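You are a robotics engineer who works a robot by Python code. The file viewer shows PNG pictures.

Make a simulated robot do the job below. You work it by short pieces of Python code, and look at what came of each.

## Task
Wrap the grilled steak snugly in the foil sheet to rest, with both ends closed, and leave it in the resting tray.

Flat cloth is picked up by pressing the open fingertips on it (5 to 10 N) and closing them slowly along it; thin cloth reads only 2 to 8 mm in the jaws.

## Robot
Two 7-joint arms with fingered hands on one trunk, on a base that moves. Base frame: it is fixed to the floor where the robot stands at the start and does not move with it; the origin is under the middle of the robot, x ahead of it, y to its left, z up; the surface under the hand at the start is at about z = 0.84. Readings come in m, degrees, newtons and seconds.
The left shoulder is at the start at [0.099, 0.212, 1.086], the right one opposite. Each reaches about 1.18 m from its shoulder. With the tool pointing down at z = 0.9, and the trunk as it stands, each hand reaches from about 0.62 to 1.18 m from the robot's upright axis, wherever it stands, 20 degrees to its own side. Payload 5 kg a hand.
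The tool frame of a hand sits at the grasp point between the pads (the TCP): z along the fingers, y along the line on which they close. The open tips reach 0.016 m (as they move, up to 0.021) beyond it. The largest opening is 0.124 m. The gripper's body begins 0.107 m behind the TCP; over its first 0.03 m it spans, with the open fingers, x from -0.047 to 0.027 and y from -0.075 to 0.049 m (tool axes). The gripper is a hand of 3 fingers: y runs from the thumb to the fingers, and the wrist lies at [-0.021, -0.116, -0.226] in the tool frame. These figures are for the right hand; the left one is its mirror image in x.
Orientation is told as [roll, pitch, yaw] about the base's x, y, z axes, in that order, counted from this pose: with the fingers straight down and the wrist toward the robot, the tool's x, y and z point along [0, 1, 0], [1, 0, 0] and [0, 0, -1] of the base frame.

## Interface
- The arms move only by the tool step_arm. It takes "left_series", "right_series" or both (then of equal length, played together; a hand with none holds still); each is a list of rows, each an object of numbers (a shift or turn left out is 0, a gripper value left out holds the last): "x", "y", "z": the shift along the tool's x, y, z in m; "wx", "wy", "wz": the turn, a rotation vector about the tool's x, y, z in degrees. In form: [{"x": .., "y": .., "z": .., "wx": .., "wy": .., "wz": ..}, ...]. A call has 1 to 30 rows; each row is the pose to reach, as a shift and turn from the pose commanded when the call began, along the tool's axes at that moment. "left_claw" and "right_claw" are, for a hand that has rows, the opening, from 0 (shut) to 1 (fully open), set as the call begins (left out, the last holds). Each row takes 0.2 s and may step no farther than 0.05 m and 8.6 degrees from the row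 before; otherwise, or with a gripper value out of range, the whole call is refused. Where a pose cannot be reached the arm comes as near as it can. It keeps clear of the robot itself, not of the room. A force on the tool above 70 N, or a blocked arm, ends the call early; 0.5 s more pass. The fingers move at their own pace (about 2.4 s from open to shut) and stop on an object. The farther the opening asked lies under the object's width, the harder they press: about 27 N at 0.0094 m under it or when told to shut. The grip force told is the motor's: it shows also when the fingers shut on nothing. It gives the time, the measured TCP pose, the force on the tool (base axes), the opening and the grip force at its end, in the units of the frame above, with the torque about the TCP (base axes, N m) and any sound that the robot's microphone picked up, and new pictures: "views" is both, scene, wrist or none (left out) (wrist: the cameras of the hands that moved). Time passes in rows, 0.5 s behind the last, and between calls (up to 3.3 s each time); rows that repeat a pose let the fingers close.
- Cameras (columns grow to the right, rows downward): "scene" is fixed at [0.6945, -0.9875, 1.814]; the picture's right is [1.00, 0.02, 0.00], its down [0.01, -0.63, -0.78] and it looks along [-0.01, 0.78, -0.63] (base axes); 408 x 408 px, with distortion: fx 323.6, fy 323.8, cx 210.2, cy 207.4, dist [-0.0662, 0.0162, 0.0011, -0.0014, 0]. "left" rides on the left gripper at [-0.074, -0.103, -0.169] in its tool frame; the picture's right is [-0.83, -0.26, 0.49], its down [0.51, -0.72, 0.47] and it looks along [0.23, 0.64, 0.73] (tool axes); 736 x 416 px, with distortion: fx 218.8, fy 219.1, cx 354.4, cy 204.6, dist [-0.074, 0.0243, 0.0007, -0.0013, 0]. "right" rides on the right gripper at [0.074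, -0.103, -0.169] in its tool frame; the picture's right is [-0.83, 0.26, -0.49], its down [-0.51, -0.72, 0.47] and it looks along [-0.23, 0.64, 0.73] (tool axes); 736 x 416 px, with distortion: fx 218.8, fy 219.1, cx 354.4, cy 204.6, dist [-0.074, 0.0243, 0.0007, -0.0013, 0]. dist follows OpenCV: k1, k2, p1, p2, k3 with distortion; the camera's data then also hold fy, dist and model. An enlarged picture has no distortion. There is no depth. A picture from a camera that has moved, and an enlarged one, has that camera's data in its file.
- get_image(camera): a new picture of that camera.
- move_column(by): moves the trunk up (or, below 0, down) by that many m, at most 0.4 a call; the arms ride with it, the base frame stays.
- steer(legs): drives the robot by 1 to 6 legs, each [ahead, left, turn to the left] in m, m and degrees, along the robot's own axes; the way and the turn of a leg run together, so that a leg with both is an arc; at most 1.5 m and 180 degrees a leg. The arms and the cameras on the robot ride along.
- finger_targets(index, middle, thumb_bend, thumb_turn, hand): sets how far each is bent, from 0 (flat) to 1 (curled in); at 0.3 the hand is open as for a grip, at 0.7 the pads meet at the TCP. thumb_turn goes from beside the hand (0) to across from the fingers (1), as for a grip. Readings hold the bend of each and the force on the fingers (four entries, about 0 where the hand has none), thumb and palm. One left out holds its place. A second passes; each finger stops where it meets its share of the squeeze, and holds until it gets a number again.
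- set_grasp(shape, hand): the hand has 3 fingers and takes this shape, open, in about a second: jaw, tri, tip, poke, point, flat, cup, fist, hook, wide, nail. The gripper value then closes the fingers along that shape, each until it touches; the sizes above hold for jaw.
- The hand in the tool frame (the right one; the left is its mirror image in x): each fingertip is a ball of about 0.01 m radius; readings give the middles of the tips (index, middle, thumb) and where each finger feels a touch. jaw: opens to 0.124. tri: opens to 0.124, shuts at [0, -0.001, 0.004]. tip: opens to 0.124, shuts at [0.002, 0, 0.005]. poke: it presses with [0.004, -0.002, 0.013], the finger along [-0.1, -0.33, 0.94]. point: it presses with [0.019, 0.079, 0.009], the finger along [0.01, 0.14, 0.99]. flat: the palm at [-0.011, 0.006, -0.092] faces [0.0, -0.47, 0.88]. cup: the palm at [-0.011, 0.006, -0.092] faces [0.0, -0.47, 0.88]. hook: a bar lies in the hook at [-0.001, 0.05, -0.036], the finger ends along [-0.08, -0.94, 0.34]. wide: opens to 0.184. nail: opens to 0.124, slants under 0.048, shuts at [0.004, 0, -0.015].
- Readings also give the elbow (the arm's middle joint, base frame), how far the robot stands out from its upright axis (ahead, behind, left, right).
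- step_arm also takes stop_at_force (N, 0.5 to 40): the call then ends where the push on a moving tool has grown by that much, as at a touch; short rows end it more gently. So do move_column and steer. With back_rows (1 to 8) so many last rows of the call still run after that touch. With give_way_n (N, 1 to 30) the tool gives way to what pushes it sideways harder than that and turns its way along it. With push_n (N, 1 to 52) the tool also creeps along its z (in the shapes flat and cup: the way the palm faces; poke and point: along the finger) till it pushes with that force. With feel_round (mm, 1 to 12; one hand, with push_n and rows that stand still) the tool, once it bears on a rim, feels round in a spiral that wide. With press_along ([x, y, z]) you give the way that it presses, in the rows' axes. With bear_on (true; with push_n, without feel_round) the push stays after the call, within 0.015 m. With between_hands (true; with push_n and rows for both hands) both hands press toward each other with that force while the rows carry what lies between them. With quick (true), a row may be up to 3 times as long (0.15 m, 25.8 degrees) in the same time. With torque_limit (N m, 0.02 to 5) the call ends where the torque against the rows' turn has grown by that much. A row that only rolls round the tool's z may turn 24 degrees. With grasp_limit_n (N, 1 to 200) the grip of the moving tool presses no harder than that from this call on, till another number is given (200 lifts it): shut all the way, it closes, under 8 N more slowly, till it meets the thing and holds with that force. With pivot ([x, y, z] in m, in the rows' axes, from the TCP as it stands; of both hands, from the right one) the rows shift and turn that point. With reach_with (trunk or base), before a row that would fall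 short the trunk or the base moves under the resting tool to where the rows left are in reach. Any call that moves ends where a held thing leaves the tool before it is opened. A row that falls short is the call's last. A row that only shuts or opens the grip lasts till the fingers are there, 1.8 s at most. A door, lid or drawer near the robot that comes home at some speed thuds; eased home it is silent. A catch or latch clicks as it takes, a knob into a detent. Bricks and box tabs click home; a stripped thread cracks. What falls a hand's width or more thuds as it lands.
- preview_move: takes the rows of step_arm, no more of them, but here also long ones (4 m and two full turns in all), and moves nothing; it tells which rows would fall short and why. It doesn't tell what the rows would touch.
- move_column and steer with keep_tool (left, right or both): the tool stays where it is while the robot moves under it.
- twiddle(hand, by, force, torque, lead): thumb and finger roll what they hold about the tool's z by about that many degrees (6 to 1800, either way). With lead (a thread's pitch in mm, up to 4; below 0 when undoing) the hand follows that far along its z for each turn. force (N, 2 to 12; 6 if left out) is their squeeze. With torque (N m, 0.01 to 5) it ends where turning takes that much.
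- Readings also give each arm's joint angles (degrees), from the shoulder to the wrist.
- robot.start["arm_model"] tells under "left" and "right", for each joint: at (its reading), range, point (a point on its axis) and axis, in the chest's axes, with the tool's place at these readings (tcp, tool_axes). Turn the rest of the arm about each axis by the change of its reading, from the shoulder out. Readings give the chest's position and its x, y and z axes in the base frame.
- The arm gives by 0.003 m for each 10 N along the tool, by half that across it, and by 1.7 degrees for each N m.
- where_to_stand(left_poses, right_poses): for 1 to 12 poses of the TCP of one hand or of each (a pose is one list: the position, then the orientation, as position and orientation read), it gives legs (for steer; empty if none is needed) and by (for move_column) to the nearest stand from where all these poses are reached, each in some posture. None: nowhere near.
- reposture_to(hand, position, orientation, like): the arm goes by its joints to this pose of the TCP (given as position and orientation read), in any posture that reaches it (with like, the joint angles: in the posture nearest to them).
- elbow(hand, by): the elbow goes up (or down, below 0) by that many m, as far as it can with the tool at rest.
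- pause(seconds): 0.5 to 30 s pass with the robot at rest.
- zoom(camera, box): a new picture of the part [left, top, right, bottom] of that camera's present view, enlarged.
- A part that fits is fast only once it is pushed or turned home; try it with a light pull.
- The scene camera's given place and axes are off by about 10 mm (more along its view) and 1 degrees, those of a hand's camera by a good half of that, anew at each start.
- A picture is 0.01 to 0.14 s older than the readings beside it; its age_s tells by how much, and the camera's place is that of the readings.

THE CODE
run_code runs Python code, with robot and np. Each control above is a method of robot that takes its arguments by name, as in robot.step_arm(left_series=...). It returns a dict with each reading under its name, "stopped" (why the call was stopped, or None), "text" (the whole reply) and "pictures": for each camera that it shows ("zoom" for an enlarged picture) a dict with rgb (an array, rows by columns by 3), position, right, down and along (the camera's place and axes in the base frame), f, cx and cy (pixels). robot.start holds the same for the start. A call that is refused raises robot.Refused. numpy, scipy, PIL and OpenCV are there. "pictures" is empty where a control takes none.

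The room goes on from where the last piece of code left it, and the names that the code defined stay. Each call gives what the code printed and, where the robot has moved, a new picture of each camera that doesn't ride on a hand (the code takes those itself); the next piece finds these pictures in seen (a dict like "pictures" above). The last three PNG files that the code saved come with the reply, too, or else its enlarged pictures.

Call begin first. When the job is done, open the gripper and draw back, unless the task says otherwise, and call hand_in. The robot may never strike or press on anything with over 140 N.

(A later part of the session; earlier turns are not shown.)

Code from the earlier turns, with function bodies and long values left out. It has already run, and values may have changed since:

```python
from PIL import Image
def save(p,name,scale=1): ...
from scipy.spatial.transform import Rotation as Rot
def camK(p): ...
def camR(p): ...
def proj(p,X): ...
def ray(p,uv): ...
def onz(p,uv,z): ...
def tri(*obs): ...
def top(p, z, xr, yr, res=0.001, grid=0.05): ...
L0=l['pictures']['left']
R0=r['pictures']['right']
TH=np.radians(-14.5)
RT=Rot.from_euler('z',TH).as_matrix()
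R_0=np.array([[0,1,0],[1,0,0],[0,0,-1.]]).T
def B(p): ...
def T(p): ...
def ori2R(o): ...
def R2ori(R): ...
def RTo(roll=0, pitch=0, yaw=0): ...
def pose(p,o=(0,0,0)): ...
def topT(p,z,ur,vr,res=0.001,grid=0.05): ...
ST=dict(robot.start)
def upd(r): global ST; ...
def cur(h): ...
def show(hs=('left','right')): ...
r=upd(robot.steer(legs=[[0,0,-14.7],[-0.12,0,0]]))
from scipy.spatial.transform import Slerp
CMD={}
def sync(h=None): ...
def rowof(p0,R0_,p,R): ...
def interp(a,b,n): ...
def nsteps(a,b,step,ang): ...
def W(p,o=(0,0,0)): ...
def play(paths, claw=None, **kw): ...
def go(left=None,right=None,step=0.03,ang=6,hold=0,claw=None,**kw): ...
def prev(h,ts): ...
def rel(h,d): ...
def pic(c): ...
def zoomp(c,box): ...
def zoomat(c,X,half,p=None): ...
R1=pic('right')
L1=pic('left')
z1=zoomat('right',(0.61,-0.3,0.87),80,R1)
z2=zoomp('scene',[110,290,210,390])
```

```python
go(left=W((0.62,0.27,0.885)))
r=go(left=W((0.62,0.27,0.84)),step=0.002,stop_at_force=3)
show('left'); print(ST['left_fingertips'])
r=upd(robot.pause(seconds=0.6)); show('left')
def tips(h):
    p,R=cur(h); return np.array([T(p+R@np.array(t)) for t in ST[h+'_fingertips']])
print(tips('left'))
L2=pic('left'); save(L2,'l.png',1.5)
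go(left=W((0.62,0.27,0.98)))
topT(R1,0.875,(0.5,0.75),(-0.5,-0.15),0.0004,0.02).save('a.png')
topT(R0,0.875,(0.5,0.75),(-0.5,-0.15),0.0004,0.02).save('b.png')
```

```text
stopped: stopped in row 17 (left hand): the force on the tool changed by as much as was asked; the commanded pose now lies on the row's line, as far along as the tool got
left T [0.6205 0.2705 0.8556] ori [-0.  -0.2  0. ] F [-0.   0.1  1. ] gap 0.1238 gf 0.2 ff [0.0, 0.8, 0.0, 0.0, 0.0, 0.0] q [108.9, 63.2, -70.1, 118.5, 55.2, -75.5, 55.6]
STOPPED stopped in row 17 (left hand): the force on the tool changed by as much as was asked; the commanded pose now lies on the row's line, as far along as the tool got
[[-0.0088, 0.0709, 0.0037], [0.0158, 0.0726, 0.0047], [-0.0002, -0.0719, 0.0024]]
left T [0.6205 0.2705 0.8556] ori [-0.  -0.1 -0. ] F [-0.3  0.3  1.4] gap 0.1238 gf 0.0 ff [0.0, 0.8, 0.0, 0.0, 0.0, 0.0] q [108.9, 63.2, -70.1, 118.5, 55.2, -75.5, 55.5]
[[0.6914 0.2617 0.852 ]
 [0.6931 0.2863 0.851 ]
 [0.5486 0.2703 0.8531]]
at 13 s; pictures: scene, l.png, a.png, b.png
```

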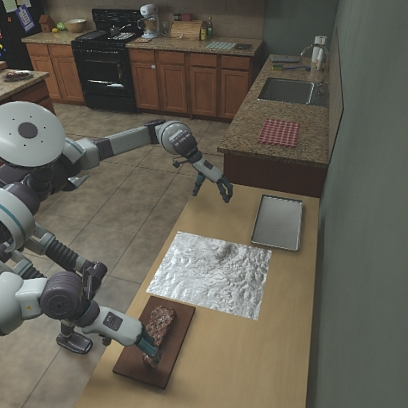

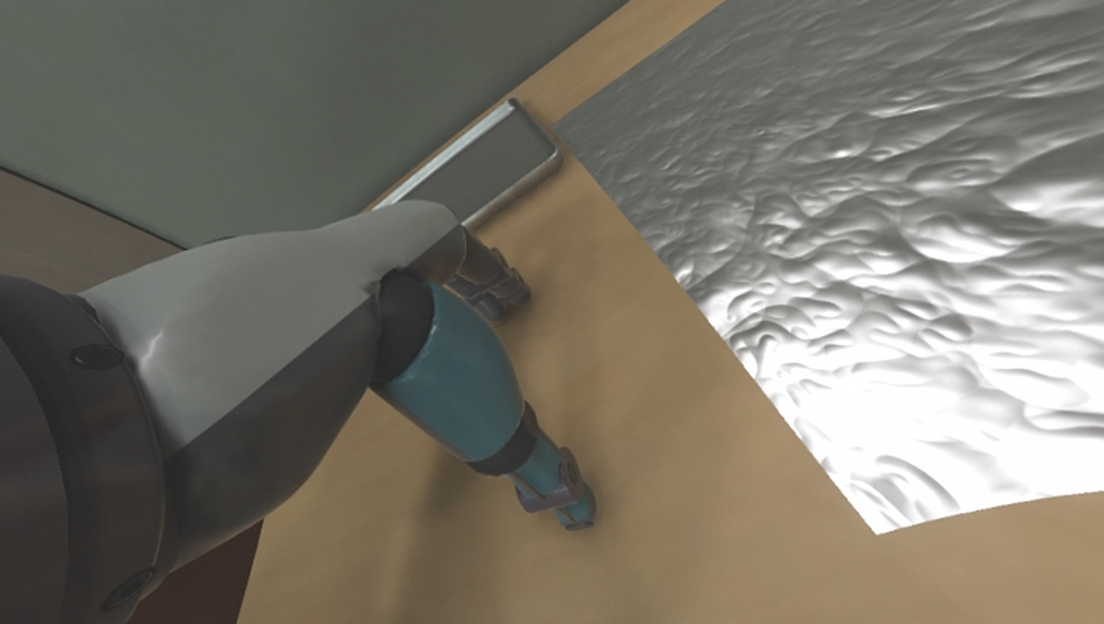

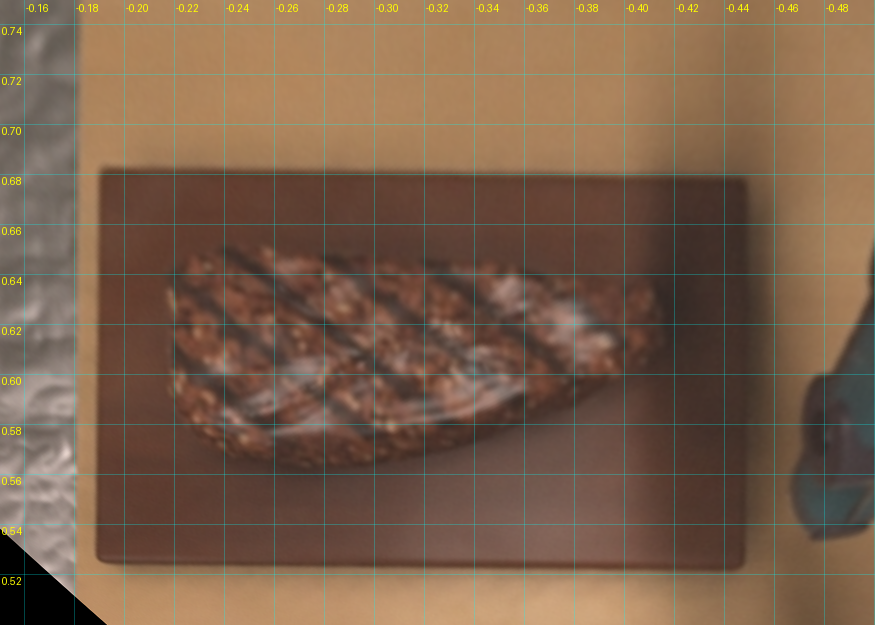

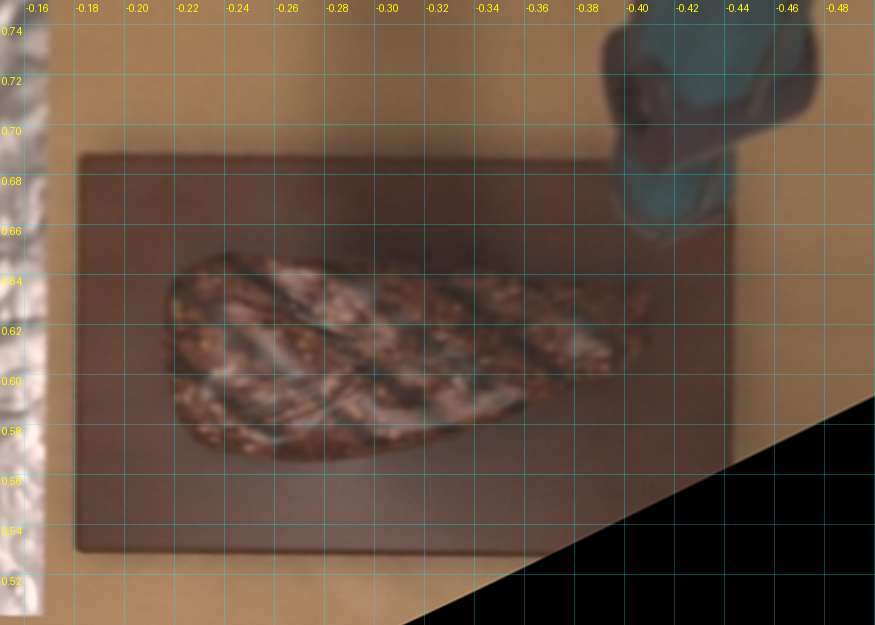

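```python
def claw(h,c,n=4,**kw):
    return play({h:[CMD[h]]*n},claw=c,**kw)
for sh in ('jaw','tip','nail'):
    upd(robot.set_grasp(shape=sh,hand='left'))
    for c in (0.8,0.6,0.45,0.3,0.15,0.0):
        claw('left',c,1)
        print(sh,c,ST['left_finger_gap'],ST['left_finger_force'],ST['left_bend'],ST['left_fingertips'],ST['time'])
    if sh!='tip':
        z=zoomp('scene',[170,140,250,220]); save(z,sh+'.png',2)
upd(robot.set_grasp(shape='jaw',hand='left')); show('left')
```

```text
jaw 0.8 0.0981 0.0 [0.38, 0.38, 0.39, 0.98] [[-0.0083, 0.0597, 0.0052], [0.0155, 0.059, 0.0054], [0.0004, -0.0598, 0.0035]] 15.6
jaw 0.6 0.0736 0.0 [0.46, 0.46, 0.46, 0.99] [[-0.008, 0.0459, 0.0054], [0.0154, 0.0468, 0.0051], [0.0, -0.0468, 0.004]] 16.8
jaw 0.45 0.0558 0.1 [0.53, 0.52, 0.52, 1.0] [[-0.0073, 0.0367, 0.0043], [0.0164, 0.038, 0.0047], [-0.0001, -0.0385, 0.0033]] 18.1
jaw 0.3 0.0371 0.0 [0.58, 0.58, 0.57, 1.0] [[-0.0091, 0.0276, 0.0045], [0.015, 0.0277, 0.0057], [0.0, -0.0288, 0.0034]] 19.8
jaw 0.15 0.0176 0.0 [0.64, 0.64, 0.64, 1.0] [[-0.0078, 0.0187, 0.0043], [0.0145, 0.0188, 0.0048], [-0.0004, -0.0213, 0.0033]] 21.3
jaw 0.0 0.0 27.3 [0.7, 0.72, 0.71, 1.0] [[-0.0086, 0.0046, 0.0048], [0.0159, 0.0017, 0.0028], [0.0011, -0.0059, 0.0026]] 22.6
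tip 0.8 0.0997 0.0 [0.37, 0.93, 0.38, 0.98] [[-0.0004, 0.059, 0.0053], [0.0138, -0.0044, -0.0566], [-0.0005, -0.06, 0.0044]] 25.4
tip 0.6 0.0766 0.1 [0.45, 0.93, 0.45, 1.0] [[-0.0003, 0.0477, 0.0046], [0.0127, -0.0041, -0.0572], [0.0, -0.0496, 0.0033]] 26.6
tip 0.45 0.0558 0.1 [0.51, 0.93, 0.51, 1.0] [[-0.0002, 0.0369, 0.0039], [0.0129, -0.0048, -0.0576], [0.0002, -0.0386, 0.0048]] 27.8
tip 0.3 0.0377 0.0 [0.59, 0.93, 0.58, 1.0] [[-0.0007, 0.0263, 0.0053], [0.0129, -0.0048, -0.0576], [0.0002, -0.0291, 0.0042]] 29.1
tip 0.15 0.0194 0.0 [0.68, 0.94, 0.64, 1.0] [[-0.0028, 0.0142, 0.0046], [0.0131, -0.0042, -0.0587], [-0.0014, -0.0145, 0.0018]] 30.4
tip 0.0 0.0001 27.1 [0.7, 0.95, 0.7, 1.0] [[-0.0047, 0.0065, 0.0043], [0.0131, -0.0048, -0.0602], [0.0002, -0.006, 0.0041]] 31.9
nail 0.8 0.0985 0.0 [0.38, 0.93, 0.39, 0.98] [[0.0007, 0.0589, 0.0058], [0.0135, -0.0036, -0.0558], [0.0, -0.0603, 0.0038]] 34.0
nail 0.6 0.074 0.1 [0.45, 0.93, 0.46, 1.0] [[-0.0001, 0.0467, 0.0049], [0.0126, -0.004, -0.0572], [0.0001, -0.0479, 0.0045]] 35.5
nail 0.45 0.0572 0.1 [0.64, 0.95, 0.46, 1.0] [[-0.0033, 0.0301, -0.0076], [0.0131, -0.005, -0.0613], [-0.0017, -0.0311, -0.0093]] 36.8
nail 0.3 0.038 0.0 [0.7, 0.93, 0.5, 1.0] [[-0.0043, 0.0276, -0.0148], [0.0137, -0.0034, -0.0569], [-0.0024, -0.0298, -0.0168]] 38.1
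nail 0.15 0.0195 0.0 [0.73, 0.93, 0.5, 1.0] [[-0.0046, 0.0191, -0.0144], [0.0137, -0.0034, -0.0569], [-0.0037, -0.0204, -0.0176]] 39.8
nail 0.0 0.0 23.7 [0.75, 0.93, 0.55, 1.0] [[-0.0059, 0.0066, -0.015], [0.0137, -0.0034, -0.0569], [-0.0031, -0.0106, -0.0155]] 41.1
left T [0.6209 0.2706 0.9784] ori [0. 0. 0.] F [ 0.4  0.6 -0.2] gap 0.1168 gf 0.1 ff [0.0, 0.0, 0.0, 0.1, 0.1, 0.0] q [117.5, 61.1, -64.1, 116.5, 64.9, -85.6, 51.5]
at 42 s; pictures: scene, jaw.png, nail.png
```

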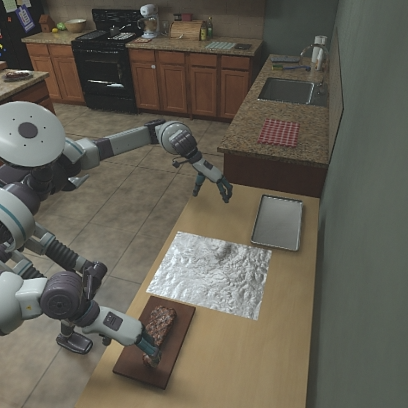

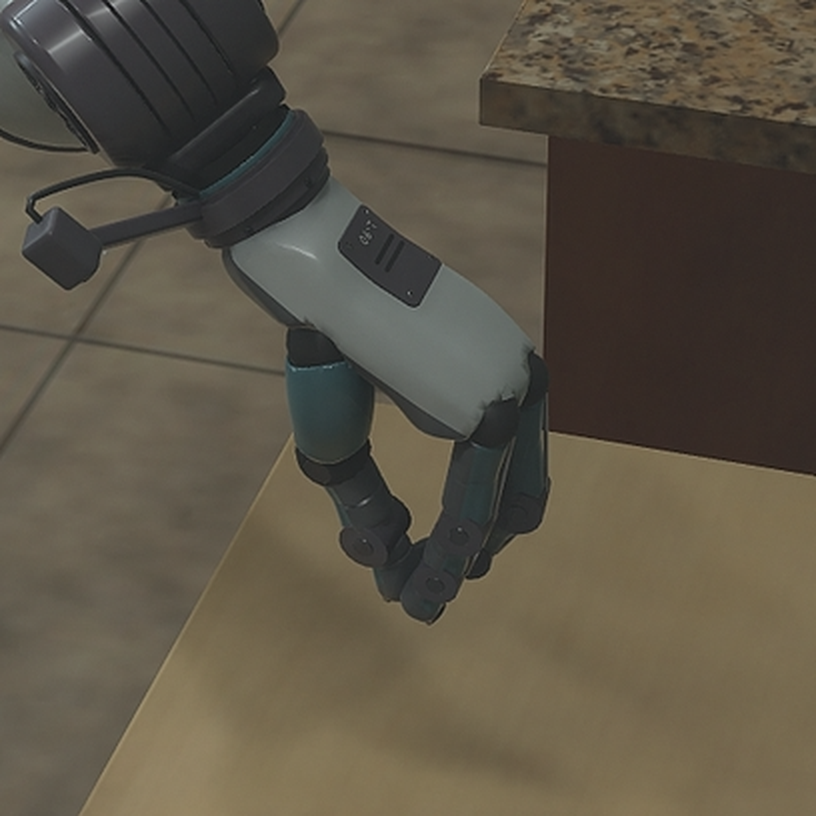

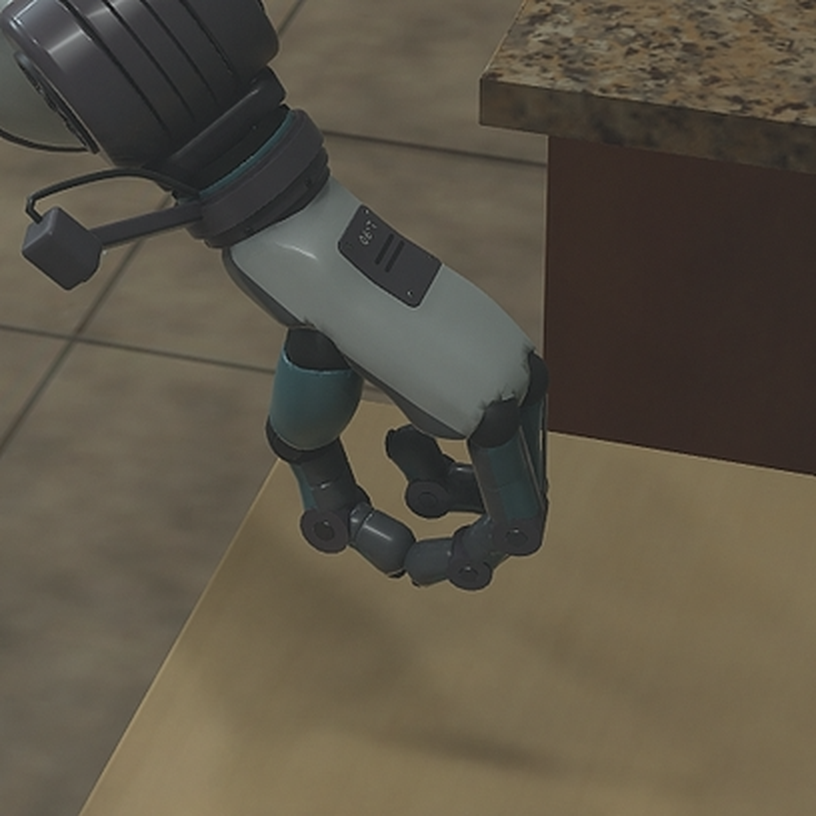

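```python
VIEWS=[('right',R0),('right',R1),('left',L0),('left',L1),('left',L2)]
go(left=W((0.72,0.30,1.03),(0,0,-70)),right=W((0.72,-0.28,1.03),(0,0,70)),claw=1.0)
show()
VIEWS+=[('left',pic('left')),('right',pic('right'))]
save(VIEWS[-1][1],'r.png'); save(VIEWS[-2][1],'l.png')
go(left=W((0.60,0.26,1.02),(0,0,-20)),right=W((0.60,-0.2,1.02),(0,0,20)))
show()
VIEWS+=[('left',pic('left')),('right',pic('right'))]
go(left=W((0.62,0.35,1.02),(0,0,0)),right=W((0.61,-0.30,0.98),(0,0,0)))
VIEWS+=[('left',pic('left')),('right',pic('right'))]
SZ=zoomp('scene',[135,205,285,355]); save(SZ,'a.png',2)
```

```text
left T [0.7222 0.3007 1.0276] ori [  0.   -0.1 -70.1] F [-0.5 -0.1  0.2] gap 0.1169 gf 0.0 ff [0.0, 0.0, 0.0, 0.0, 0.1, 0.1] q [119.9, 47.9, -57.8, 75.4, 104.2, -88.2, -40.9]
right T [ 0.7219 -0.2797  1.0275] ori [ 0.   0.  69.9] F [ 0.1 -0.2 -0.3] gap 0.1237 gf 0.0 ff [0.0, 0.0, 0.0, 0.1, 0.1, 0.0] q [-23.5, 132.4, 60.5, 77.1, 139.5, -64.3, -52.8]
left T [0.6005 0.2602 1.0208] ori [  0.   0. -20.] F [ 0.1 -0.4  0.8] gap 0.1169 gf 0.0 ff [0.0, 0.1, 0.1, 0.1, 0.1, 0.1] q [120.5, 63.0, -62.3, 115.1, 78.1, -79.9, 31.0]
right T [ 0.6011 -0.1999  1.0193] ori [ 0.2 -0.1 20.1] F [-0.4 -0.3  0.2] gap 0.1237 gf 0.0 ff [0.1, 0.0, 0.1, 0.0, 0.0, 0.0] q [5.5, 134.2, 34.7, 116.3, 98.4, -39.1, 39.8]
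at 53 s; pictures: scene, r.png, l.png, a.png
```

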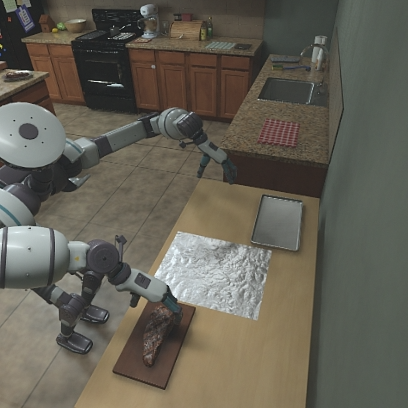

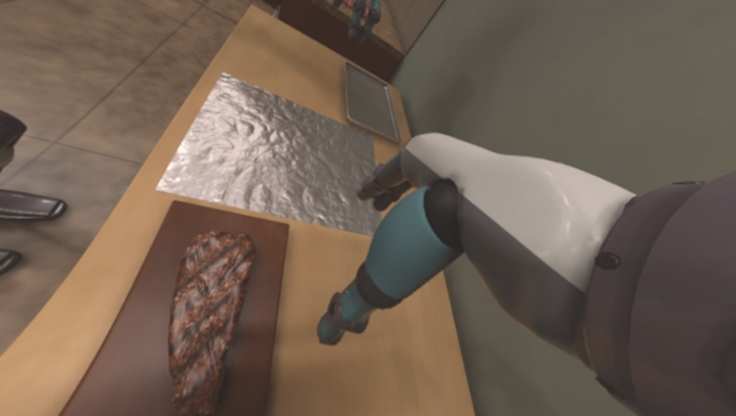

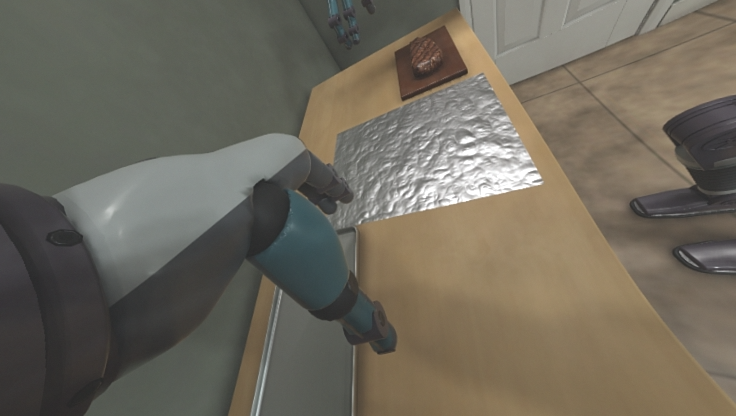

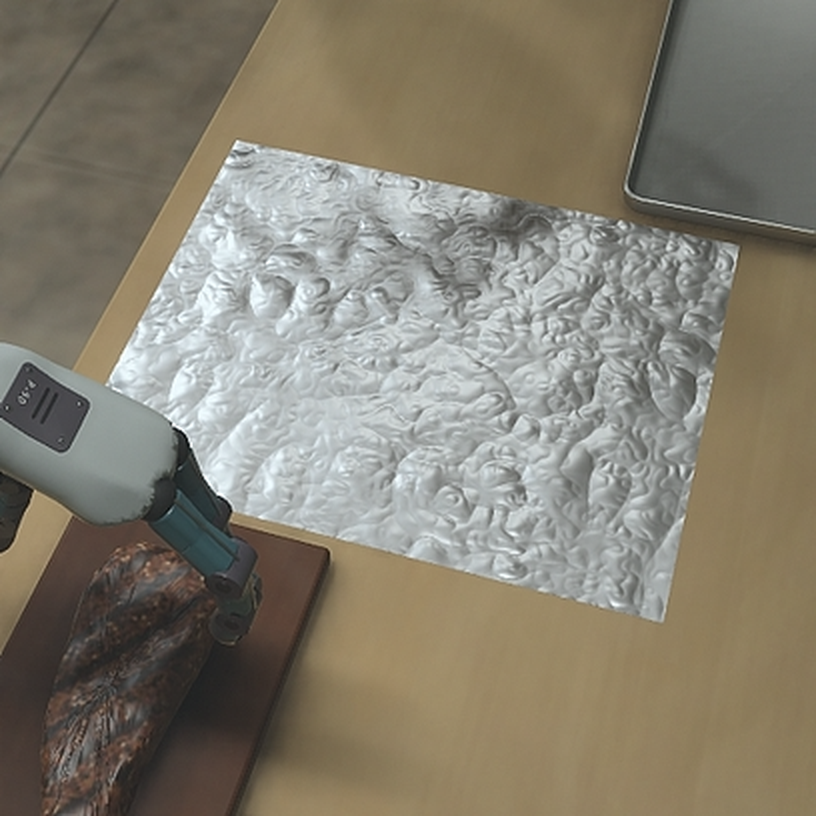

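```python
from scipy.optimize import least_squares
from scipy.ndimage import map_coordinates, gaussian_filter
ZT=0.840
VW=VIEWS+[('scene',SZ)]
def corr(p,x):
    q=dict(p); Rc=camR(p); Rn=Rot.from_rotvec(x[3:6]).as_matrix()@Rc
    q['position']=np.array(p['position'])+Rc.T@x[:3]; q['right'],q['down'],q['along']=Rn
    return q
def foilc(f):
    c,s=np.cos(f[2]),np.sin(f[2]); out=[]
    for a,b in ((-1,-1),(-1,1),(1,1),(1,-1)):
        du,dv=a*f[3]/2,b*f[4]/2; out.append(B((f[0]+c*du-s*dv,f[1]+s*du+c*dv,ZT+0.001)))
    return np.array(out)
idx={'left':5,'right':11,'scene':17}
x=np.zeros(23); x[:5]=[0.702,0,0,0.41,0.33]
for it,rng in enumerate((10,5,3)):
    obs=[]
    C=foilc(x)
    for vi,(c,p) in enumerate(VW):
        q=corr(p,x[idx[c]:idx[c]+6]); im=p['rgb'].astype(float)
        sat=gaussian_filter((im[...,0]-im[...,2])/(im.mean(2)+30),0.7)
        H,Wd=sat.shape
        for e in range(4):
            a,b=C[e],C[(e+1)%4]
            for t in np.linspace(0.04,0.96,24):
                P=a+(b-a)*t; n=C.mean(0)-(a+b)/2; n/=-np.linalg.norm(n)
                uv=proj(q,[P,P+(b-a)*0.01,P+n*0.005]); 
                if uv.min()<16 or uv[0,0]>Wd-16 or uv[0,1]>H-16: continue
                d=uv[1]-uv[0]; d/=np.linalg.norm(d); m=np.array([-d[1],d[0]]); m*=np.sign(m@(uv[2]-uv[0]))
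                s=np.arange(-rng-3,rng+3.01,0.25); pts=uv[0]+s[:,None]*m
                v=map_coordinates(sat,[pts[:,1],pts[:,0]],order=1); g=v[8:]-v[:-8]; k=np.argmax(g)
                if g[k]<0.12 or k in(0,len(g)-1): continue
                obs.append((vi,e,uv[0]+s[k+4]*m))
    def res(x):
        C=foilc(x); out=[]; qs=[corr(p,x[idx[c]:idx[c]+6]) for c,p in VW]
        for (vi,e,uv),dc in zip(obs,dirs):
            q=qs[vi]; v=camR(q).T@dc; o=q['position']; n=np.cross(C[e]-o,C[(e+1)%4]-o); out.append(n@v/np.linalg.norm(n)*300)
        pri=np.concatenate([np.r_[x[i:i+3]/s,x[i+3:i+6]/a] for i,s,a in((5,0.005,0.01),(11,0.005,0.01),(17,0.01,0.017))])*2
        return np.r_[out,pri]
    dirs=[camR(VW[vi][1])@ray(VW[vi][1],uv)[1] for vi,e,uv in obs]
    s=least_squares(res,x,loss='soft_l1',f_scale=0.7,x_scale=0.01); x=s.x
    print(len(obs),np.median(np.abs(s.fun[:len(obs)])),x)
CAL={c:x[idx[c]:idx[c]+6].copy() for c in idx}; FOIL=x[:5].copy()
for vi in range(len(VW)):
    rr=[f for f,o in zip(s.fun,obs) if o[0]==vi]; print(vi,VW[vi][0],len(rr),np.round(np.median(np.abs(rr)),2) if rr else None)
```

```text
834 0.2588637749947015 [ 0.7047 -0.0014 -0.0121  0.4103  0.33   -0.0047  0.0034  0.0053 -0.0128 -0.0042  0.0005  0.0038 -0.0002 -0.0023  0.0068 -0.0099  0.0047  0.0004 -0.0021
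  0.0004  0.0058  0.0052  0.0007]
829 0.26509863687376 [ 0.7047 -0.0014 -0.0121  0.4104  0.33   -0.0048  0.0032  0.0053 -0.0127 -0.0043  0.0002  0.0037 -0.0001 -0.0024  0.0067 -0.0102  0.0046  0.0005 -0.0021
  0.0003  0.0057  0.0052  0.0005]
829 0.2642938237350489 [ 0.7047 -0.0014 -0.0123  0.4104  0.33   -0.0047  0.0034  0.0053 -0.013  -0.0042  0.0003  0.0036 -0.0001 -0.0024  0.0066 -0.0103  0.0044  0.0006 -0.0021
  0.0004  0.0057  0.0052  0.0001]
0 right 63 0.35
1 right 40 0.03
2 left 81 0.22
3 left 72 0.22
4 left 40 0.28
5 left 76 0.29
6 right 75 0.3
7 left 93 0.39
8 right 86 0.43
9 left 59 0.3
10 right 60 0.24
11 scene 84 0.13
at 53 s; pictures: none, as the robot has not moved
```

```python
FC=foilc(FOIL)
TH=TH+FOIL[2]; RT=Rot.from_euler('z',TH).as_matrix()
print(np.degrees(TH),[T(c) for c in FC],T(FC.mean(0)))
def pic(c):
    q=corr(robot.get_image(camera=c)['pictures'][c],CAL[c]); q['cam']=c; return q
def zoomp(c,box):
    q=corr(robot.zoom(camera=c,box=[int(b) for b in box])['pictures']['zoom'],CAL[c]); q['cam']=c; return q
ims=[topT(corr(VW[i][1],CAL['right']),0.872,(0.53,0.71),(-0.46,-0.17),0.0005,0.02) for i in (0,1,6,10)]
def tile(ims,nc=2):
    ims=[Image.fromarray(i['rgb']) if isinstance(i,dict) else i for i in ims]
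    w=max(i.width for i in ims); h=max(i.height for i in ims); nr=(len(ims)+nc-1)//nc
    I=Image.new('RGB',(w*nc,h*nr))
    for k,i in enumerate(ims): I.paste(i,((k%nc)*w,(k//nc)*h))
    return I
tile(ims).save('a.png')
```

```text
-15.202763606124945 [array([ 0.4995, -0.1578,  0.841 ]), array([0.4995, 0.1722, 0.841 ]), array([0.9099, 0.1722, 0.841 ]), array([ 0.9099, -0.1578,  0.841 ])] [0.7047 0.0072 0.841 ]
at 53 s; pictures: a.png
```

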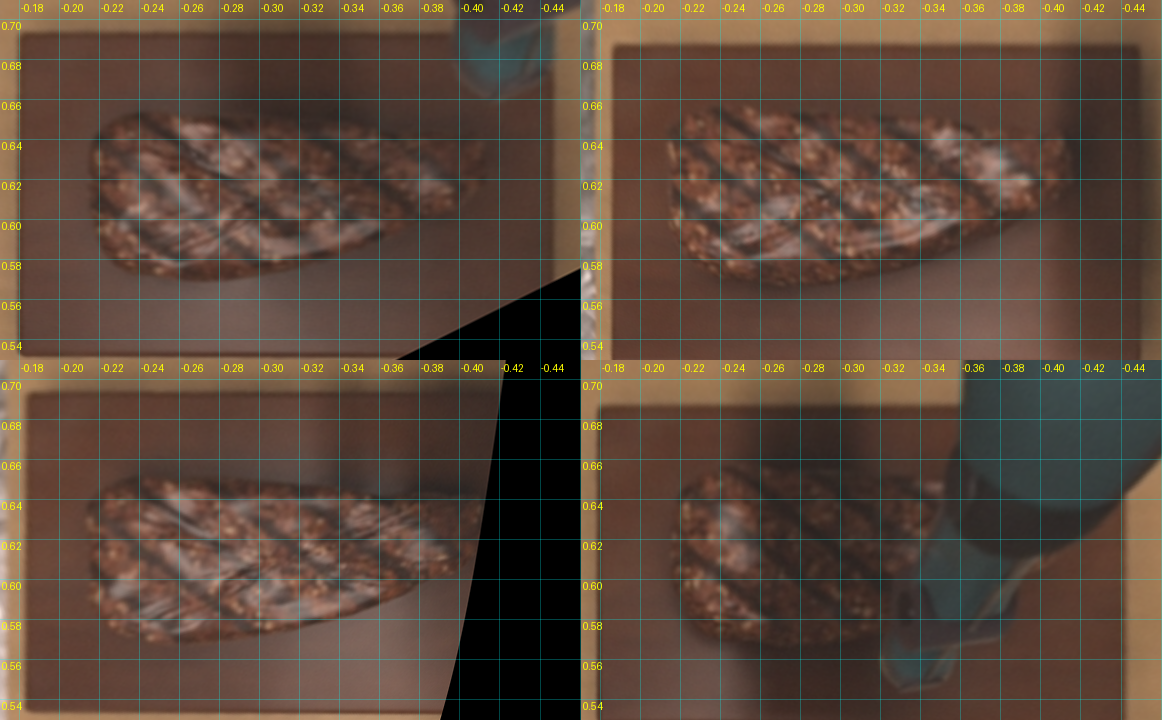

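```python
print(prev('right',[W((0.612,-0.293,0.87)),W((0.612,-0.293,0.95)),W((0.685,0.007,0.95),(0,0,90)),W((0.685,0.007,0.855),(0,0,90))]))
go(right=W((0.612,-0.293,0.895)),claw=0.88,hold=2)
go(right=W((0.612,-0.293,0.86)),step=0.002,stop_at_force=2.5)
show('right'); print(tips('right'))
save(pic('right'),'r.png',1.5)
```

```text
right hand would fall short: row 3, 4 (row 3: joint 2 at its end (1 is at the shoulder); short by 0.01 m and 3.0 degrees; another posture of the arm reaches the last pose; with reach_with the robot looks for a place from which the rows are in reach)
right fingertips at the last pose, as now bent (base frame): [[0.674, -0.102, 0.849], [0.698, -0.107, 0.848], [0.645, -0.242, 0.851]]
stopped: stopped in row 13 (right hand): the force on the tool changed by as much as was asked; the commanded pose now lies on the row's line, as far along as the tool got
right T [ 0.6117 -0.2916  0.8721] ori [ 0.2 -0.1  0.1] F [-0.3  0.   0.1] gap 0.1107 gf 0.0 ff [0.0, 0.3, 0.1, 0.0, 0.1, 0.0] q [-0.8, 130.6, 23.3, 119.7, 66.7, -38.6, 76.0]
STOPPED stopped in row 13 (right hand): the force on the tool changed by as much as was asked; the commanded pose now lies on the row's line, as far along as the tool got
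[[ 0.6753 -0.2831  0.867 ]
 [ 0.6765 -0.3077  0.8673]
 [ 0.5462 -0.2913  0.8682]]
at 60 s; pictures: scene, r.png
```

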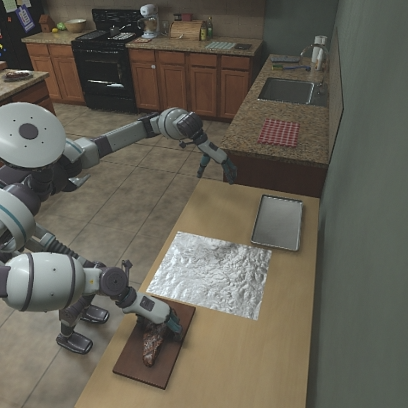

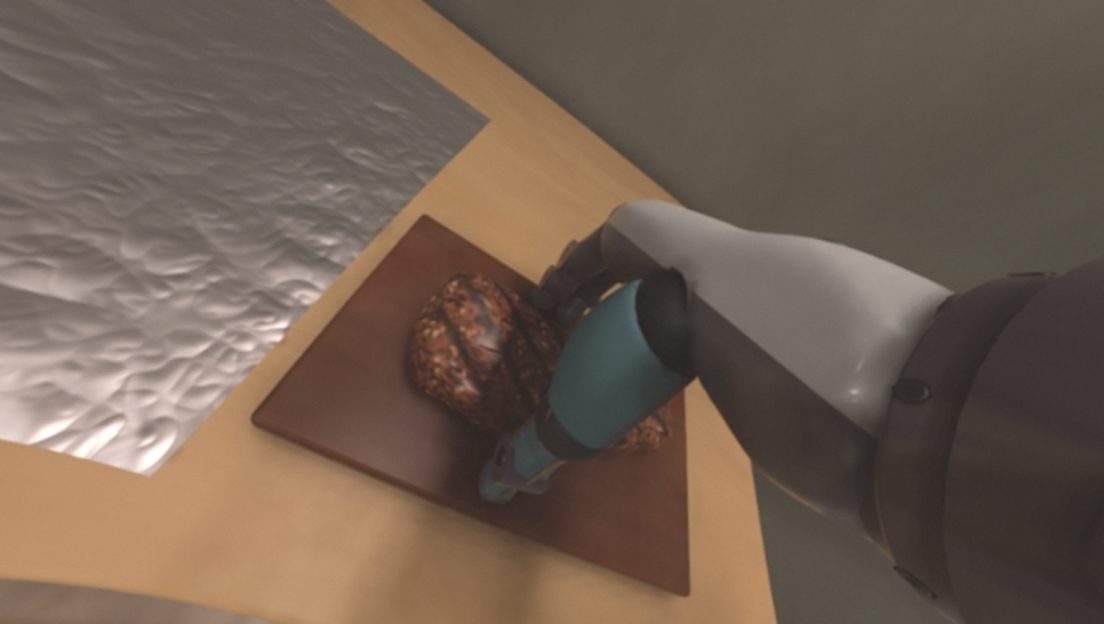

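```python
go(right=W((0.612,-0.292,0.8725)),hold=1)
claw('right',0.0,10,grasp_limit_n=14)
show('right'); print(tips('right'))
go(right=rel('right',(0,0,0.02)),step=0.004,hold=4)
show('right'); print(ST['right_torque'])
save(pic('right'),'r.png',1.5)
save(zoomp('scene',[110,280,210,380]),'a.png',2)
```

```text
right T [ 0.6118 -0.2919  0.8725] ori [-0.4  0.4 -0.1] F [-1.  -0.5  0.5] gap 0.0729 gf 13.3 ff [9.9, 4.8, 0.0, 0.0, 13.8, 0.0] q [-0.8, 131.2, 23.2, 119.5, 67.6, -38.9, 75.4]
[[ 0.6562 -0.2827  0.867 ]
 [ 0.6572 -0.3071  0.8669]
 [ 0.5619 -0.292   0.8699]]
right T [ 0.6134 -0.2923  0.8929] ori [-0.4  0.4 -0.1] F [-0.3  0.1 -3.2] gap 0.0728 gf 13.8 ff [9.0, 4.6, 0.0, 0.0, 13.4, 0.1] q [1.4, 131.4, 23.2, 119.3, 71.0, -39.3, 72.9]
[0.02, -0.02, 0.05]
at 69 s; pictures: scene, r.png, a.png
```

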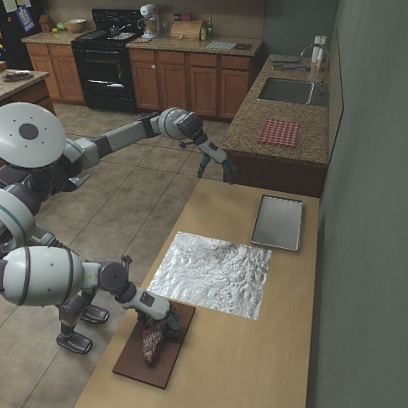

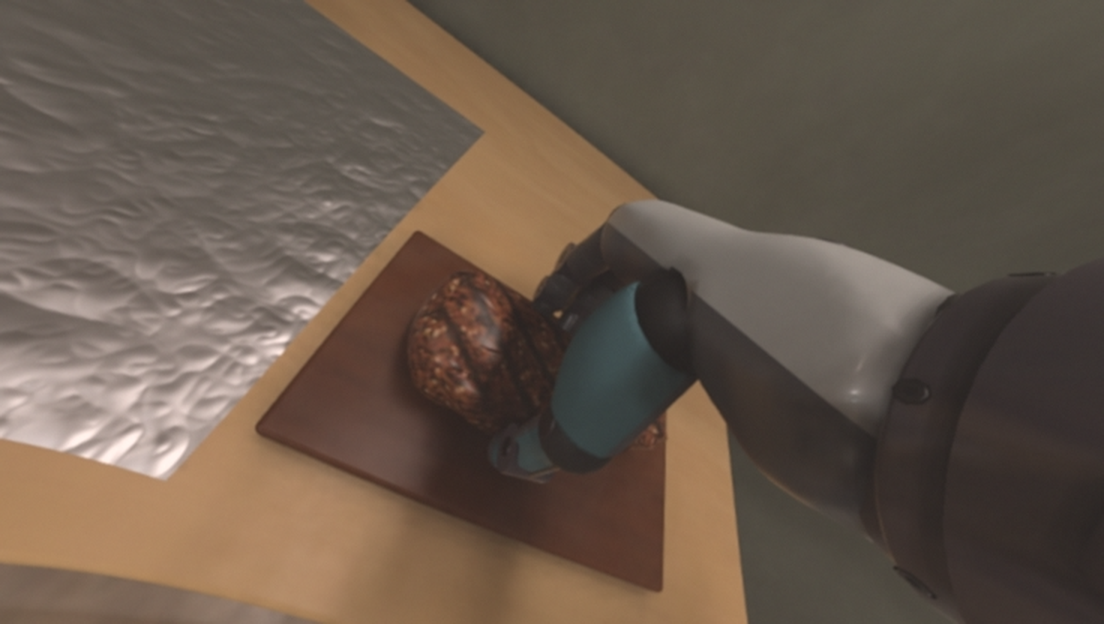

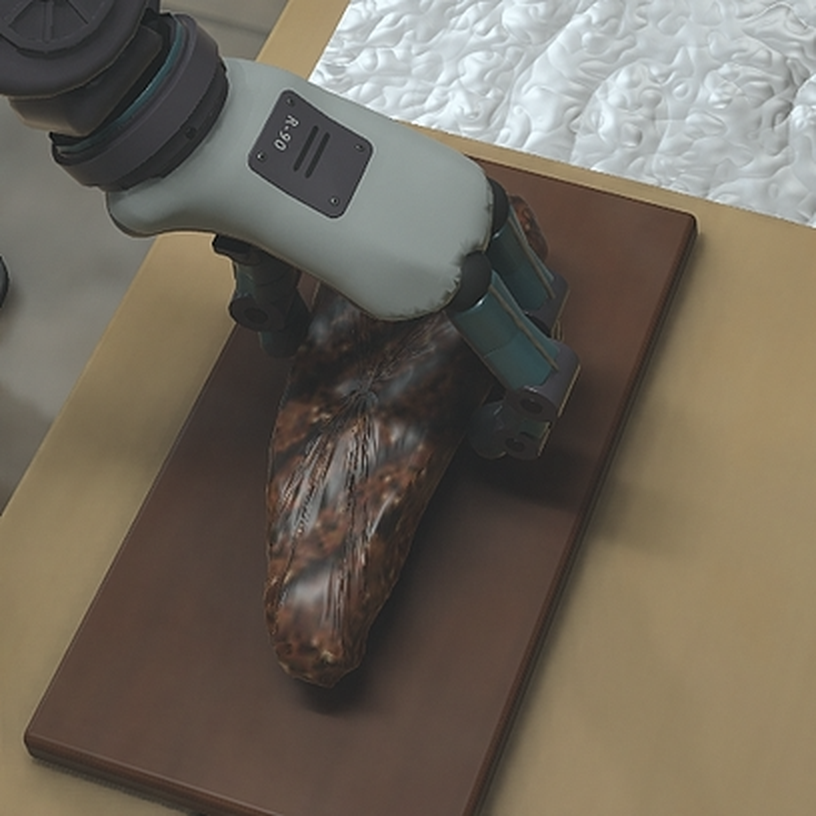

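```python
go(right=rel('right',(0,0,0.02)),step=0.008)
print(ST['right_elbow'],ST['left_elbow'])
r=upd(robot.elbow(hand='right',by=0.1)); print(r['text'][:200]); show('right'); print(ST['right_elbow'])
print(prev('right',[W((0.685,0.007,0.91),(0,0,90)),W((0.685,0.007,0.855),(0,0,90))]))
```

```text
[0.0378, -0.5916, 1.3409] [0.348, 0.5715, 1.0826]
time: 73.8
left_position: [0.6876, 0.1827, 1.0212]
left_orientation: [0.0, 0.4, -14.4]
left_wrist_force: [0.2, 1.0, 0.0]
left_torque: [0.02, 0.01, -0.01]
left_finger_gap: 0.1169
left_finger_force: 0.1
right T [ 0.6135 -0.2921  0.9123] ori [-0.3  0.3  0. ] F [ 0.5 -0.2 -4.2] gap 0.0728 gf 13.5 ff [8.7, 5.5, 0.0, 0.0, 13.8, 0.1] q [8.9, 145.0, 10.2, 118.9, 76.4, -25.3, 77.0]
[0.0663, -0.5133, 1.4178]
right hand would fall short: row 1, 2 (row 1: joint 2 at its end (1 is at the shoulder); short by 0.006 m and 2.0 degrees; another posture of the arm reaches the last pose; with reach_with the robot looks for a place from which the rows are in reach)
right fingertips at the last pose, as now bent (base frame): [[0.669, -0.129, 0.848], [0.691, -0.135, 0.848], [0.652, -0.223, 0.85]]
at 74 s; pictures: scene
```

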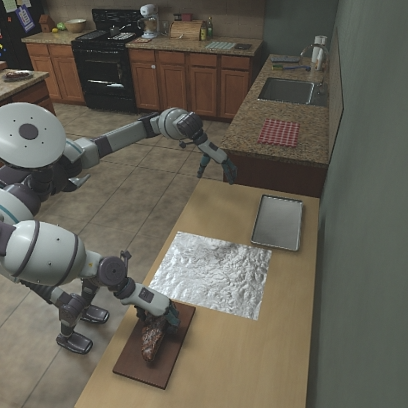

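```python
AM=robot.start['arm_model']
def fk(h,q,chest=None):
    m=AM[h]; R=np.eye(3); t=np.zeros(3); el=None
    for i in range(7):
        a=np.array(m['axis'][i]); a=a/np.linalg.norm(a); p=np.array(m['point'][i])
        if i==3: el=R@p+t
        Ri=Rot.from_rotvec(a*np.radians(q[i]-m['at'][i])).as_matrix()
        t=R@(p-Ri@p)+t; R=R@Ri
    cp,C=chest or (np.array(ST['chest position']),np.array(ST['chest axes']).T)
    return cp+C@(R@np.array(m['tcp'])+t), C@R@np.array(m['tool_axes']).T, cp+C@el
for h in ('left','right'):
    p,R,e=fk(h,ST[h+'_joint angles']); print(p-cur(h)[0],Rot.from_matrix(R.T@cur(h)[1]).magnitude(),e,ST[h+'_elbow'])
def ik(h,tg,q0,w=0.0):
    rg=np.array(AM[h]['range'])
    def f(q):
        p,R,e=fk(h,q); return np.r_[(p-tg[0])*1000,Rot.from_matrix(R.T@tg[1]).as_rotvec()*200,w*(q-q0)]
    s=least_squares(f,np.clip(q0,rg[:,0]+1,rg[:,1]-1),bounds=(rg[:,0],rg[:,1]),max_nfev=60)
    return s.x,np.linalg.norm(s.fun[:6])
def iks(h,tg,n=14):
    rg=np.array(AM[h]['range']); rs=np.random.RandomState(0); out=[]
    for i in range(n):
        q,e=ik(h,tg,rs.uniform(rg[:,0],rg[:,1]))
        if e<2: out.append(q)
    for q in sorted(out,key=lambda q:q[1]): print('  ',np.round(q),'elbow',np.round(T(fk(h,q)[2]),2),'margin',round(min(np.min(q-rg[:,0]),np.min(rg[:,1]-q))))
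    return out
for tg in (W((0.613,-0.292,0.912)),W((0.685,0.007,0.86),(0,0,90))):
    print('--'); iks('right',tg,24)
```

```text
[ 0.0016 -0.     -0.0008] 0.0029458487671420223 [0.3499 0.571  1.0827] [0.3491, 0.5706, 1.082]
[ 0.0021 -0.0003  0.0012] 0.0022097712306996266 [ 0.0668 -0.5141  1.4183] [0.0663, -0.5133, 1.4178]
--
   [ 87. -23.  33. 119. 150. 115. 136.] elbow [ 0.35 -0.04  0.82] margin 0
   [  87.  -23.   33.  119.  -30. -115.  -44.] elbow [ 0.35 -0.04  0.82] margin 0
   [  75.   28.   -5.  119.   31. -115.   19.] elbow [ 0.27 -0.43  0.77] margin 0
   [  78.   42.  -16.  119. -137.  106. -148.] elbow [ 0.25 -0.52  0.83] margin 9
   [ 82.  51. -25. 119.  49. -99.  39.] elbow [ 0.24 -0.57  0.89] margin 16
   [ 94.  61. -44. 119.  57. -88.  47.] elbow [ 0.22 -0.61  0.97] margin 25
   [  99.   63.  -50.  119. -122.   85. -131.] elbow [ 0.21 -0.62  0.99] margin 25
   [ 111.   66.  -64.  119. -119.   80. -128.] elbow [ 0.21 -0.63  1.04] margin 25
   [ 111.   66.  -65.  119. -119.   80. -128.] elbow [ 0.21 -0.63  1.04] margin 25
   [-44. 112.  85. 119.  65. -70.  57.] elbow [ 0.2  -0.64  1.12] margin 22
   [-21. 115.  58. 119.  69. -61.  61.] elbow [ 0.19 -0.63  1.19] margin 25
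   [ -5. 122.  36. 119.  72. -50.  66.] elbow [ 0.19 -0.6   1.27] margin 25
   [ -2. 125.  32. 119.  72. -47.  67.] elbow [ 0.19 -0.59  1.29] margin 22
   [  0. 127.  29. 119.  73. -45.  68.] elbow [ 0.19 -0.58  1.31] margin 20
   [  5. 134.  20. 119.  74. -37.  72.] elbow [ 0.19 -0.55  1.36] margin 13
   [   5.  134.   20.  119. -106.   36. -108.] elbow [ 0.19 -0.54  1.36] margin 13
--
   [  87.    0.  -12.   84.   52. -115.  -50.] elbow [ 0.37 -0.2   0.81] margin 0
   [  87.    1.  -13.   84.   54. -114.  -49.] elbow [ 0.38 -0.21  0.81] margin 1
   [  89.    7.  -20.   84.   61. -109.  -46.] elbow [ 0.38 -0.25  0.82] margin 6
   [102.  25. -50.  84. -93.  86. 141.] elbow [ 0.4  -0.38  0.92] margin 29
   [114.  31. -71.  84. -78.  73. 140.] elbow [ 0.41 -0.42  1.01] margin 32
   [ 138.   31. -107.   84.  129.  -53.  -51.] elbow [ 0.41 -0.43  1.16] margin 32
   [116.  31. -73.  84. 103. -71. -41.] elbow [ 0.41 -0.43  1.01] margin 44
   [117.  32. -75.  84. 104. -70. -41.] elbow [ 0.41 -0.43  1.02] margin 45
   [-54. 147.  90.  85. 115. -61. -44.] elbow [ 0.41 -0.44  1.08] margin 0
   [-54. 147.  90.  85. -65.  61. 136.] elbow [ 0.41 -0.44  1.08] margin 0
   [-54. 147.  90.  85. 115. -61. -44.] elbow [ 0.41 -0.44  1.08] margin 0
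   [-54. 147.  90.  85. 115. -61. -44.] elbow [ 0.41 -0.44  1.08] margin 0
at 74 s; pictures: none, as the robot has not moved
```

```python
go(right=[W((0.63,-0.15,0.91),(0,0,25)),W((0.685,-0.03,0.89),(0,0,70))],step=0.02,ang=5)
show('right')
print(prev('right',[W((0.685,0.007,0.88),(0,0,90)),W((0.685,0.007,0.855),(0,0,90))]))
print(robot.where_to_stand(right_poses=[pose((0.685,0.007,0.88),(0,0,90))])['text'])
```

```text
right T [ 0.6864 -0.0297  0.8879] ori [ 0.1  0.4 69.8] F [-0.7 -0.4 -4.1] gap 0.073 gf 13.6 ff [8.2, 4.7, 0.1, 0.1, 12.9, 0.0] q [-34.5, 143.9, 65.8, 92.1, 121.3, -43.2, -26.4]
right hand would fall short: row 1, 2 (row 1: joint 2 at its end (1 is at the shoulder); short by 0.005 m and 3.0 degrees; another posture of the arm reaches the last pose; with reach_with the robot looks for a place from which the rows are in reach)
right fingertips at the last pose, as now bent (base frame): [[0.669, -0.129, 0.848], [0.691, -0.135, 0.848], [0.651, -0.223, 0.85]]
legs: []
by: 0.0
at 80 s; pictures: scene
```

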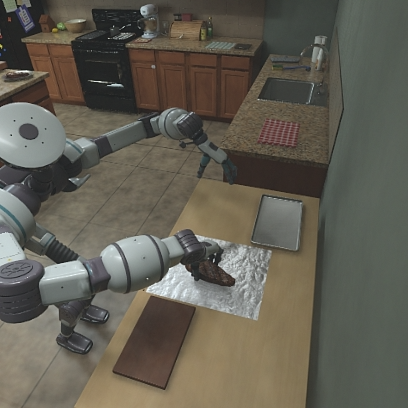

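```python
r=go(right=W((0.683,0.006,0.875),(0,0,87)),step=0.01,ang=4,hold=1,reach_with='trunk')
print(r['text'][:300])
show()
pr=pic('right'); pl=pic('left')
tile([topT(pr,0.875,(0.46,0.95),(-0.2,0.22),0.0008),topT(pl,0.875,(0.46,0.95),(-0.2,0.22),0.0008)]).save('a.png')
save(zoomp('scene',[135,205,285,355]),'b.png',2)
```

```text
time: 83.8
left_position: [0.6881, 0.1827, 1.0203]
left_orientation: [-0.1, 0.2, -14.4]
left_wrist_force: [-0.4, -0.2, 0.5]
left_torque: [0.0, -0.02, 0.03]
left_finger_gap: 0.1169
left_finger_force: 0.1
left_shape: jaw
left_bend: [0.3, 0.3, 0.33, 0.97]
left_finger forces: [0.0, 0.0, 0.0, 0.0, 0.0, 0
left T [0.6161 0.3568 1.0203] ori [-0.1  0.2  0.8] F [-0.3 -0.3  0.5] gap 0.1169 gf 0.1 ff [0.0, 0.0, 0.0, 0.0, 0.0, 0.0] q [121.8, 67.2, -63.7, 112.1, 71.6, -84.3, 42.4]
right T [0.6853 0.0047 0.8747] ori [ 0.3  0.1 86.8] F [ 0.6  0.2 -3.2] gap 0.0729 gf 14.2 ff [8.3, 4.8, 0.0, 0.1, 12.7, 0.0] q [-51.1, 146.7, 87.9, 85.2, 115.4, -60.1, -40.6]
at 85 s; pictures: scene, a.png, b.png
```

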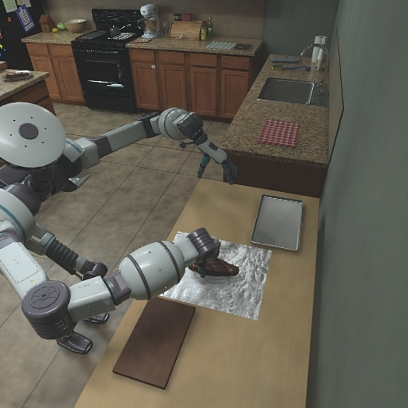

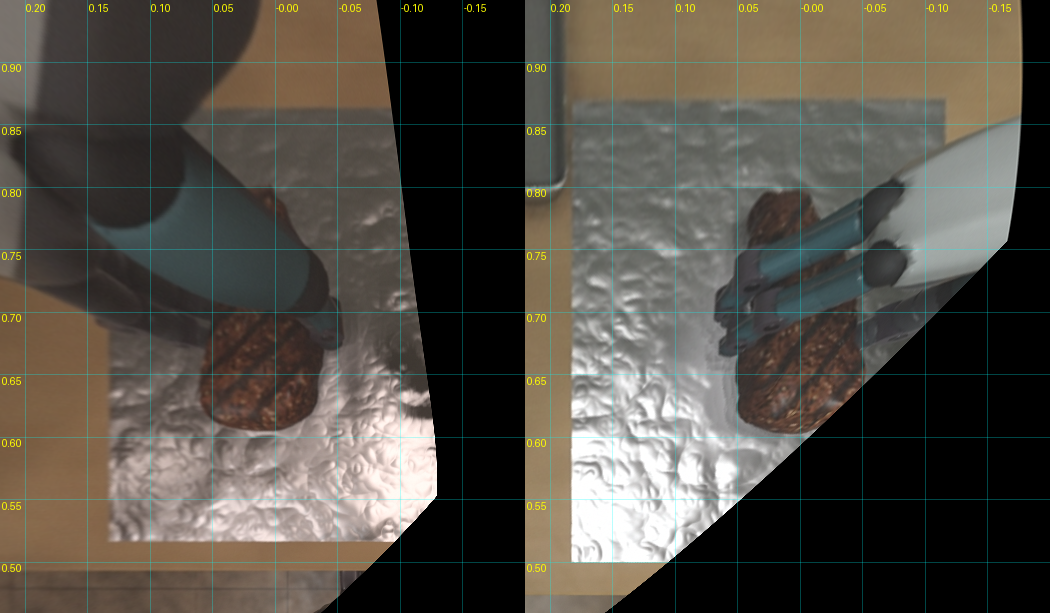

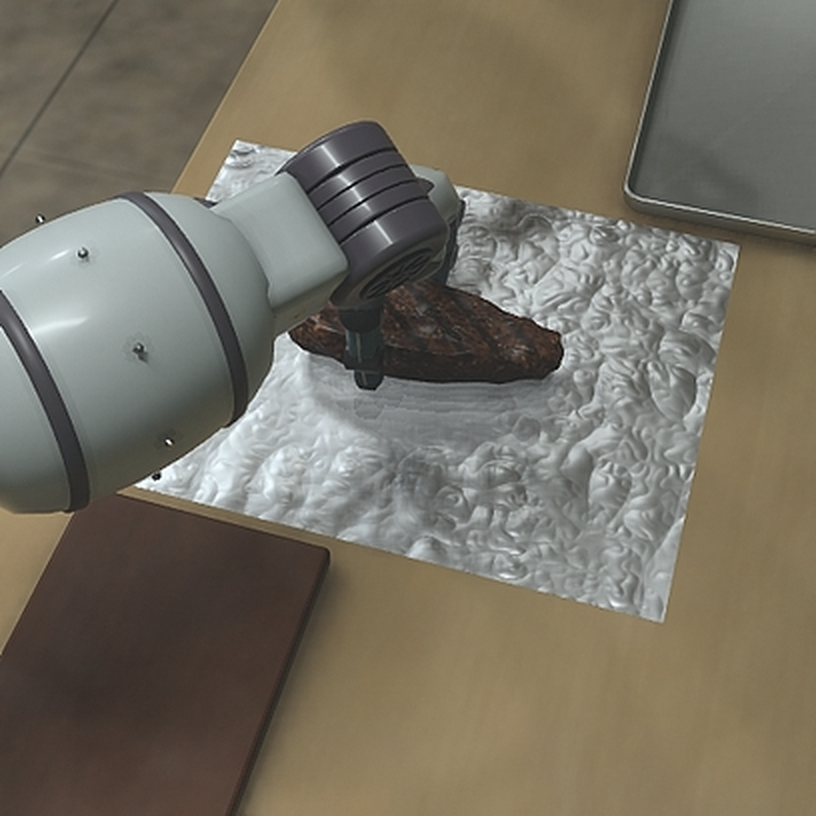

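```python
r=go(right=W((0.683,0.006,0.852),(0,0,87)),step=0.0015,stop_at_force=3)
show('right'); print(tips('right'))
claw('right',0.85,5)
show('right')
go(right=rel('right',(0,-0.005,0.06)),step=0.01)
go(right=W((0.68,-0.25,1.03),(0,0,50)))
tg=W((0.66,-0.30,1.03),(0,0,40))
q,e=ik('right',tg,np.array([115,50,-62,100,85,-80,10.]),0.01); print(q,e)
r=upd(robot.reposture_to(hand='right',position=[float(x) for x in tg[0]],orientation=[float(x) for x in R2ori(tg[1])],like=[float(x) for x in q])); sync(); show()
pr=pic('right'); pl=pic('left')
tile([topT(pr,0.855,(0.46,0.95),(-0.2,0.22),0.0008),topT(pl,0.855,(0.46,0.95),(-0.2,0.22),0.0008)]).save('a.png')
save(zoomp('scene',[135,205,285,355]),'b.png',2)
```

```text
stopped: stopped in row 13 (right hand): the force on the tool changed by as much as was asked; the commanded pose now lies on the row's line, as far along as the tool got
right T [0.6835 0.0054 0.857 ] ori [ 0.2  0.2 86.8] F [-0.5  0.1 -1.3] gap 0.073 gf 13.9 ff [8.8, 5.3, 0.1, 0.1, 13.5, 0.0] q [-52.7, 146.6, 88.9, 85.4, 113.7, -59.9, -40.3]
STOPPED stopped in row 13 (right hand): the force on the tool changed by as much as was asked; the commanded pose now lies on the row's line, as far along as the tool got
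[[ 0.6784  0.0506  0.8518]
 [ 0.7007  0.0493  0.8518]
 [ 0.6799 -0.0437  0.8532]]
right T [0.6834 0.0054 0.857 ] ori [ 0.3  0.1 86.8] F [ 0.9 -0.7  0. ] gap 0.1065 gf 0.1 ff [0.0, 0.0, 0.0, 0.0, 0.1, 0.0] q [-52.8, 146.6, 88.9, 85.3, 113.8, -59.9, -40.4]
[117.7996  59.7212 -55.6816  98.803   90.5133 -80.0086  -1.5408] 0.0005789636746402925
left T [0.6157 0.3576 1.0186] ori [-0.1  0.3  0.8] F [ 0.   0.3 -0.3] gap 0.1169 gf 0.1 ff [0.1, 0.0, 0.0, 0.1, 0.1, 0.0] q [127.8, 67.6, -67.5, 111.9, 73.7, -84.4, 42.6]
right T [ 0.6598 -0.3023  1.0292] ori [ 0.1 -0.2 40.1] F [ 0.4 -0.4  0.3] gap 0.1065 gf 0.0 ff [0.1, 0.1, 0.0, 0.0, 0.1, 0.0] q [1.3, 125.8, 39.0, 98.6, 126.2, -47.2, -13.8]
at 108 s; pictures: scene, a.png, b.png
```

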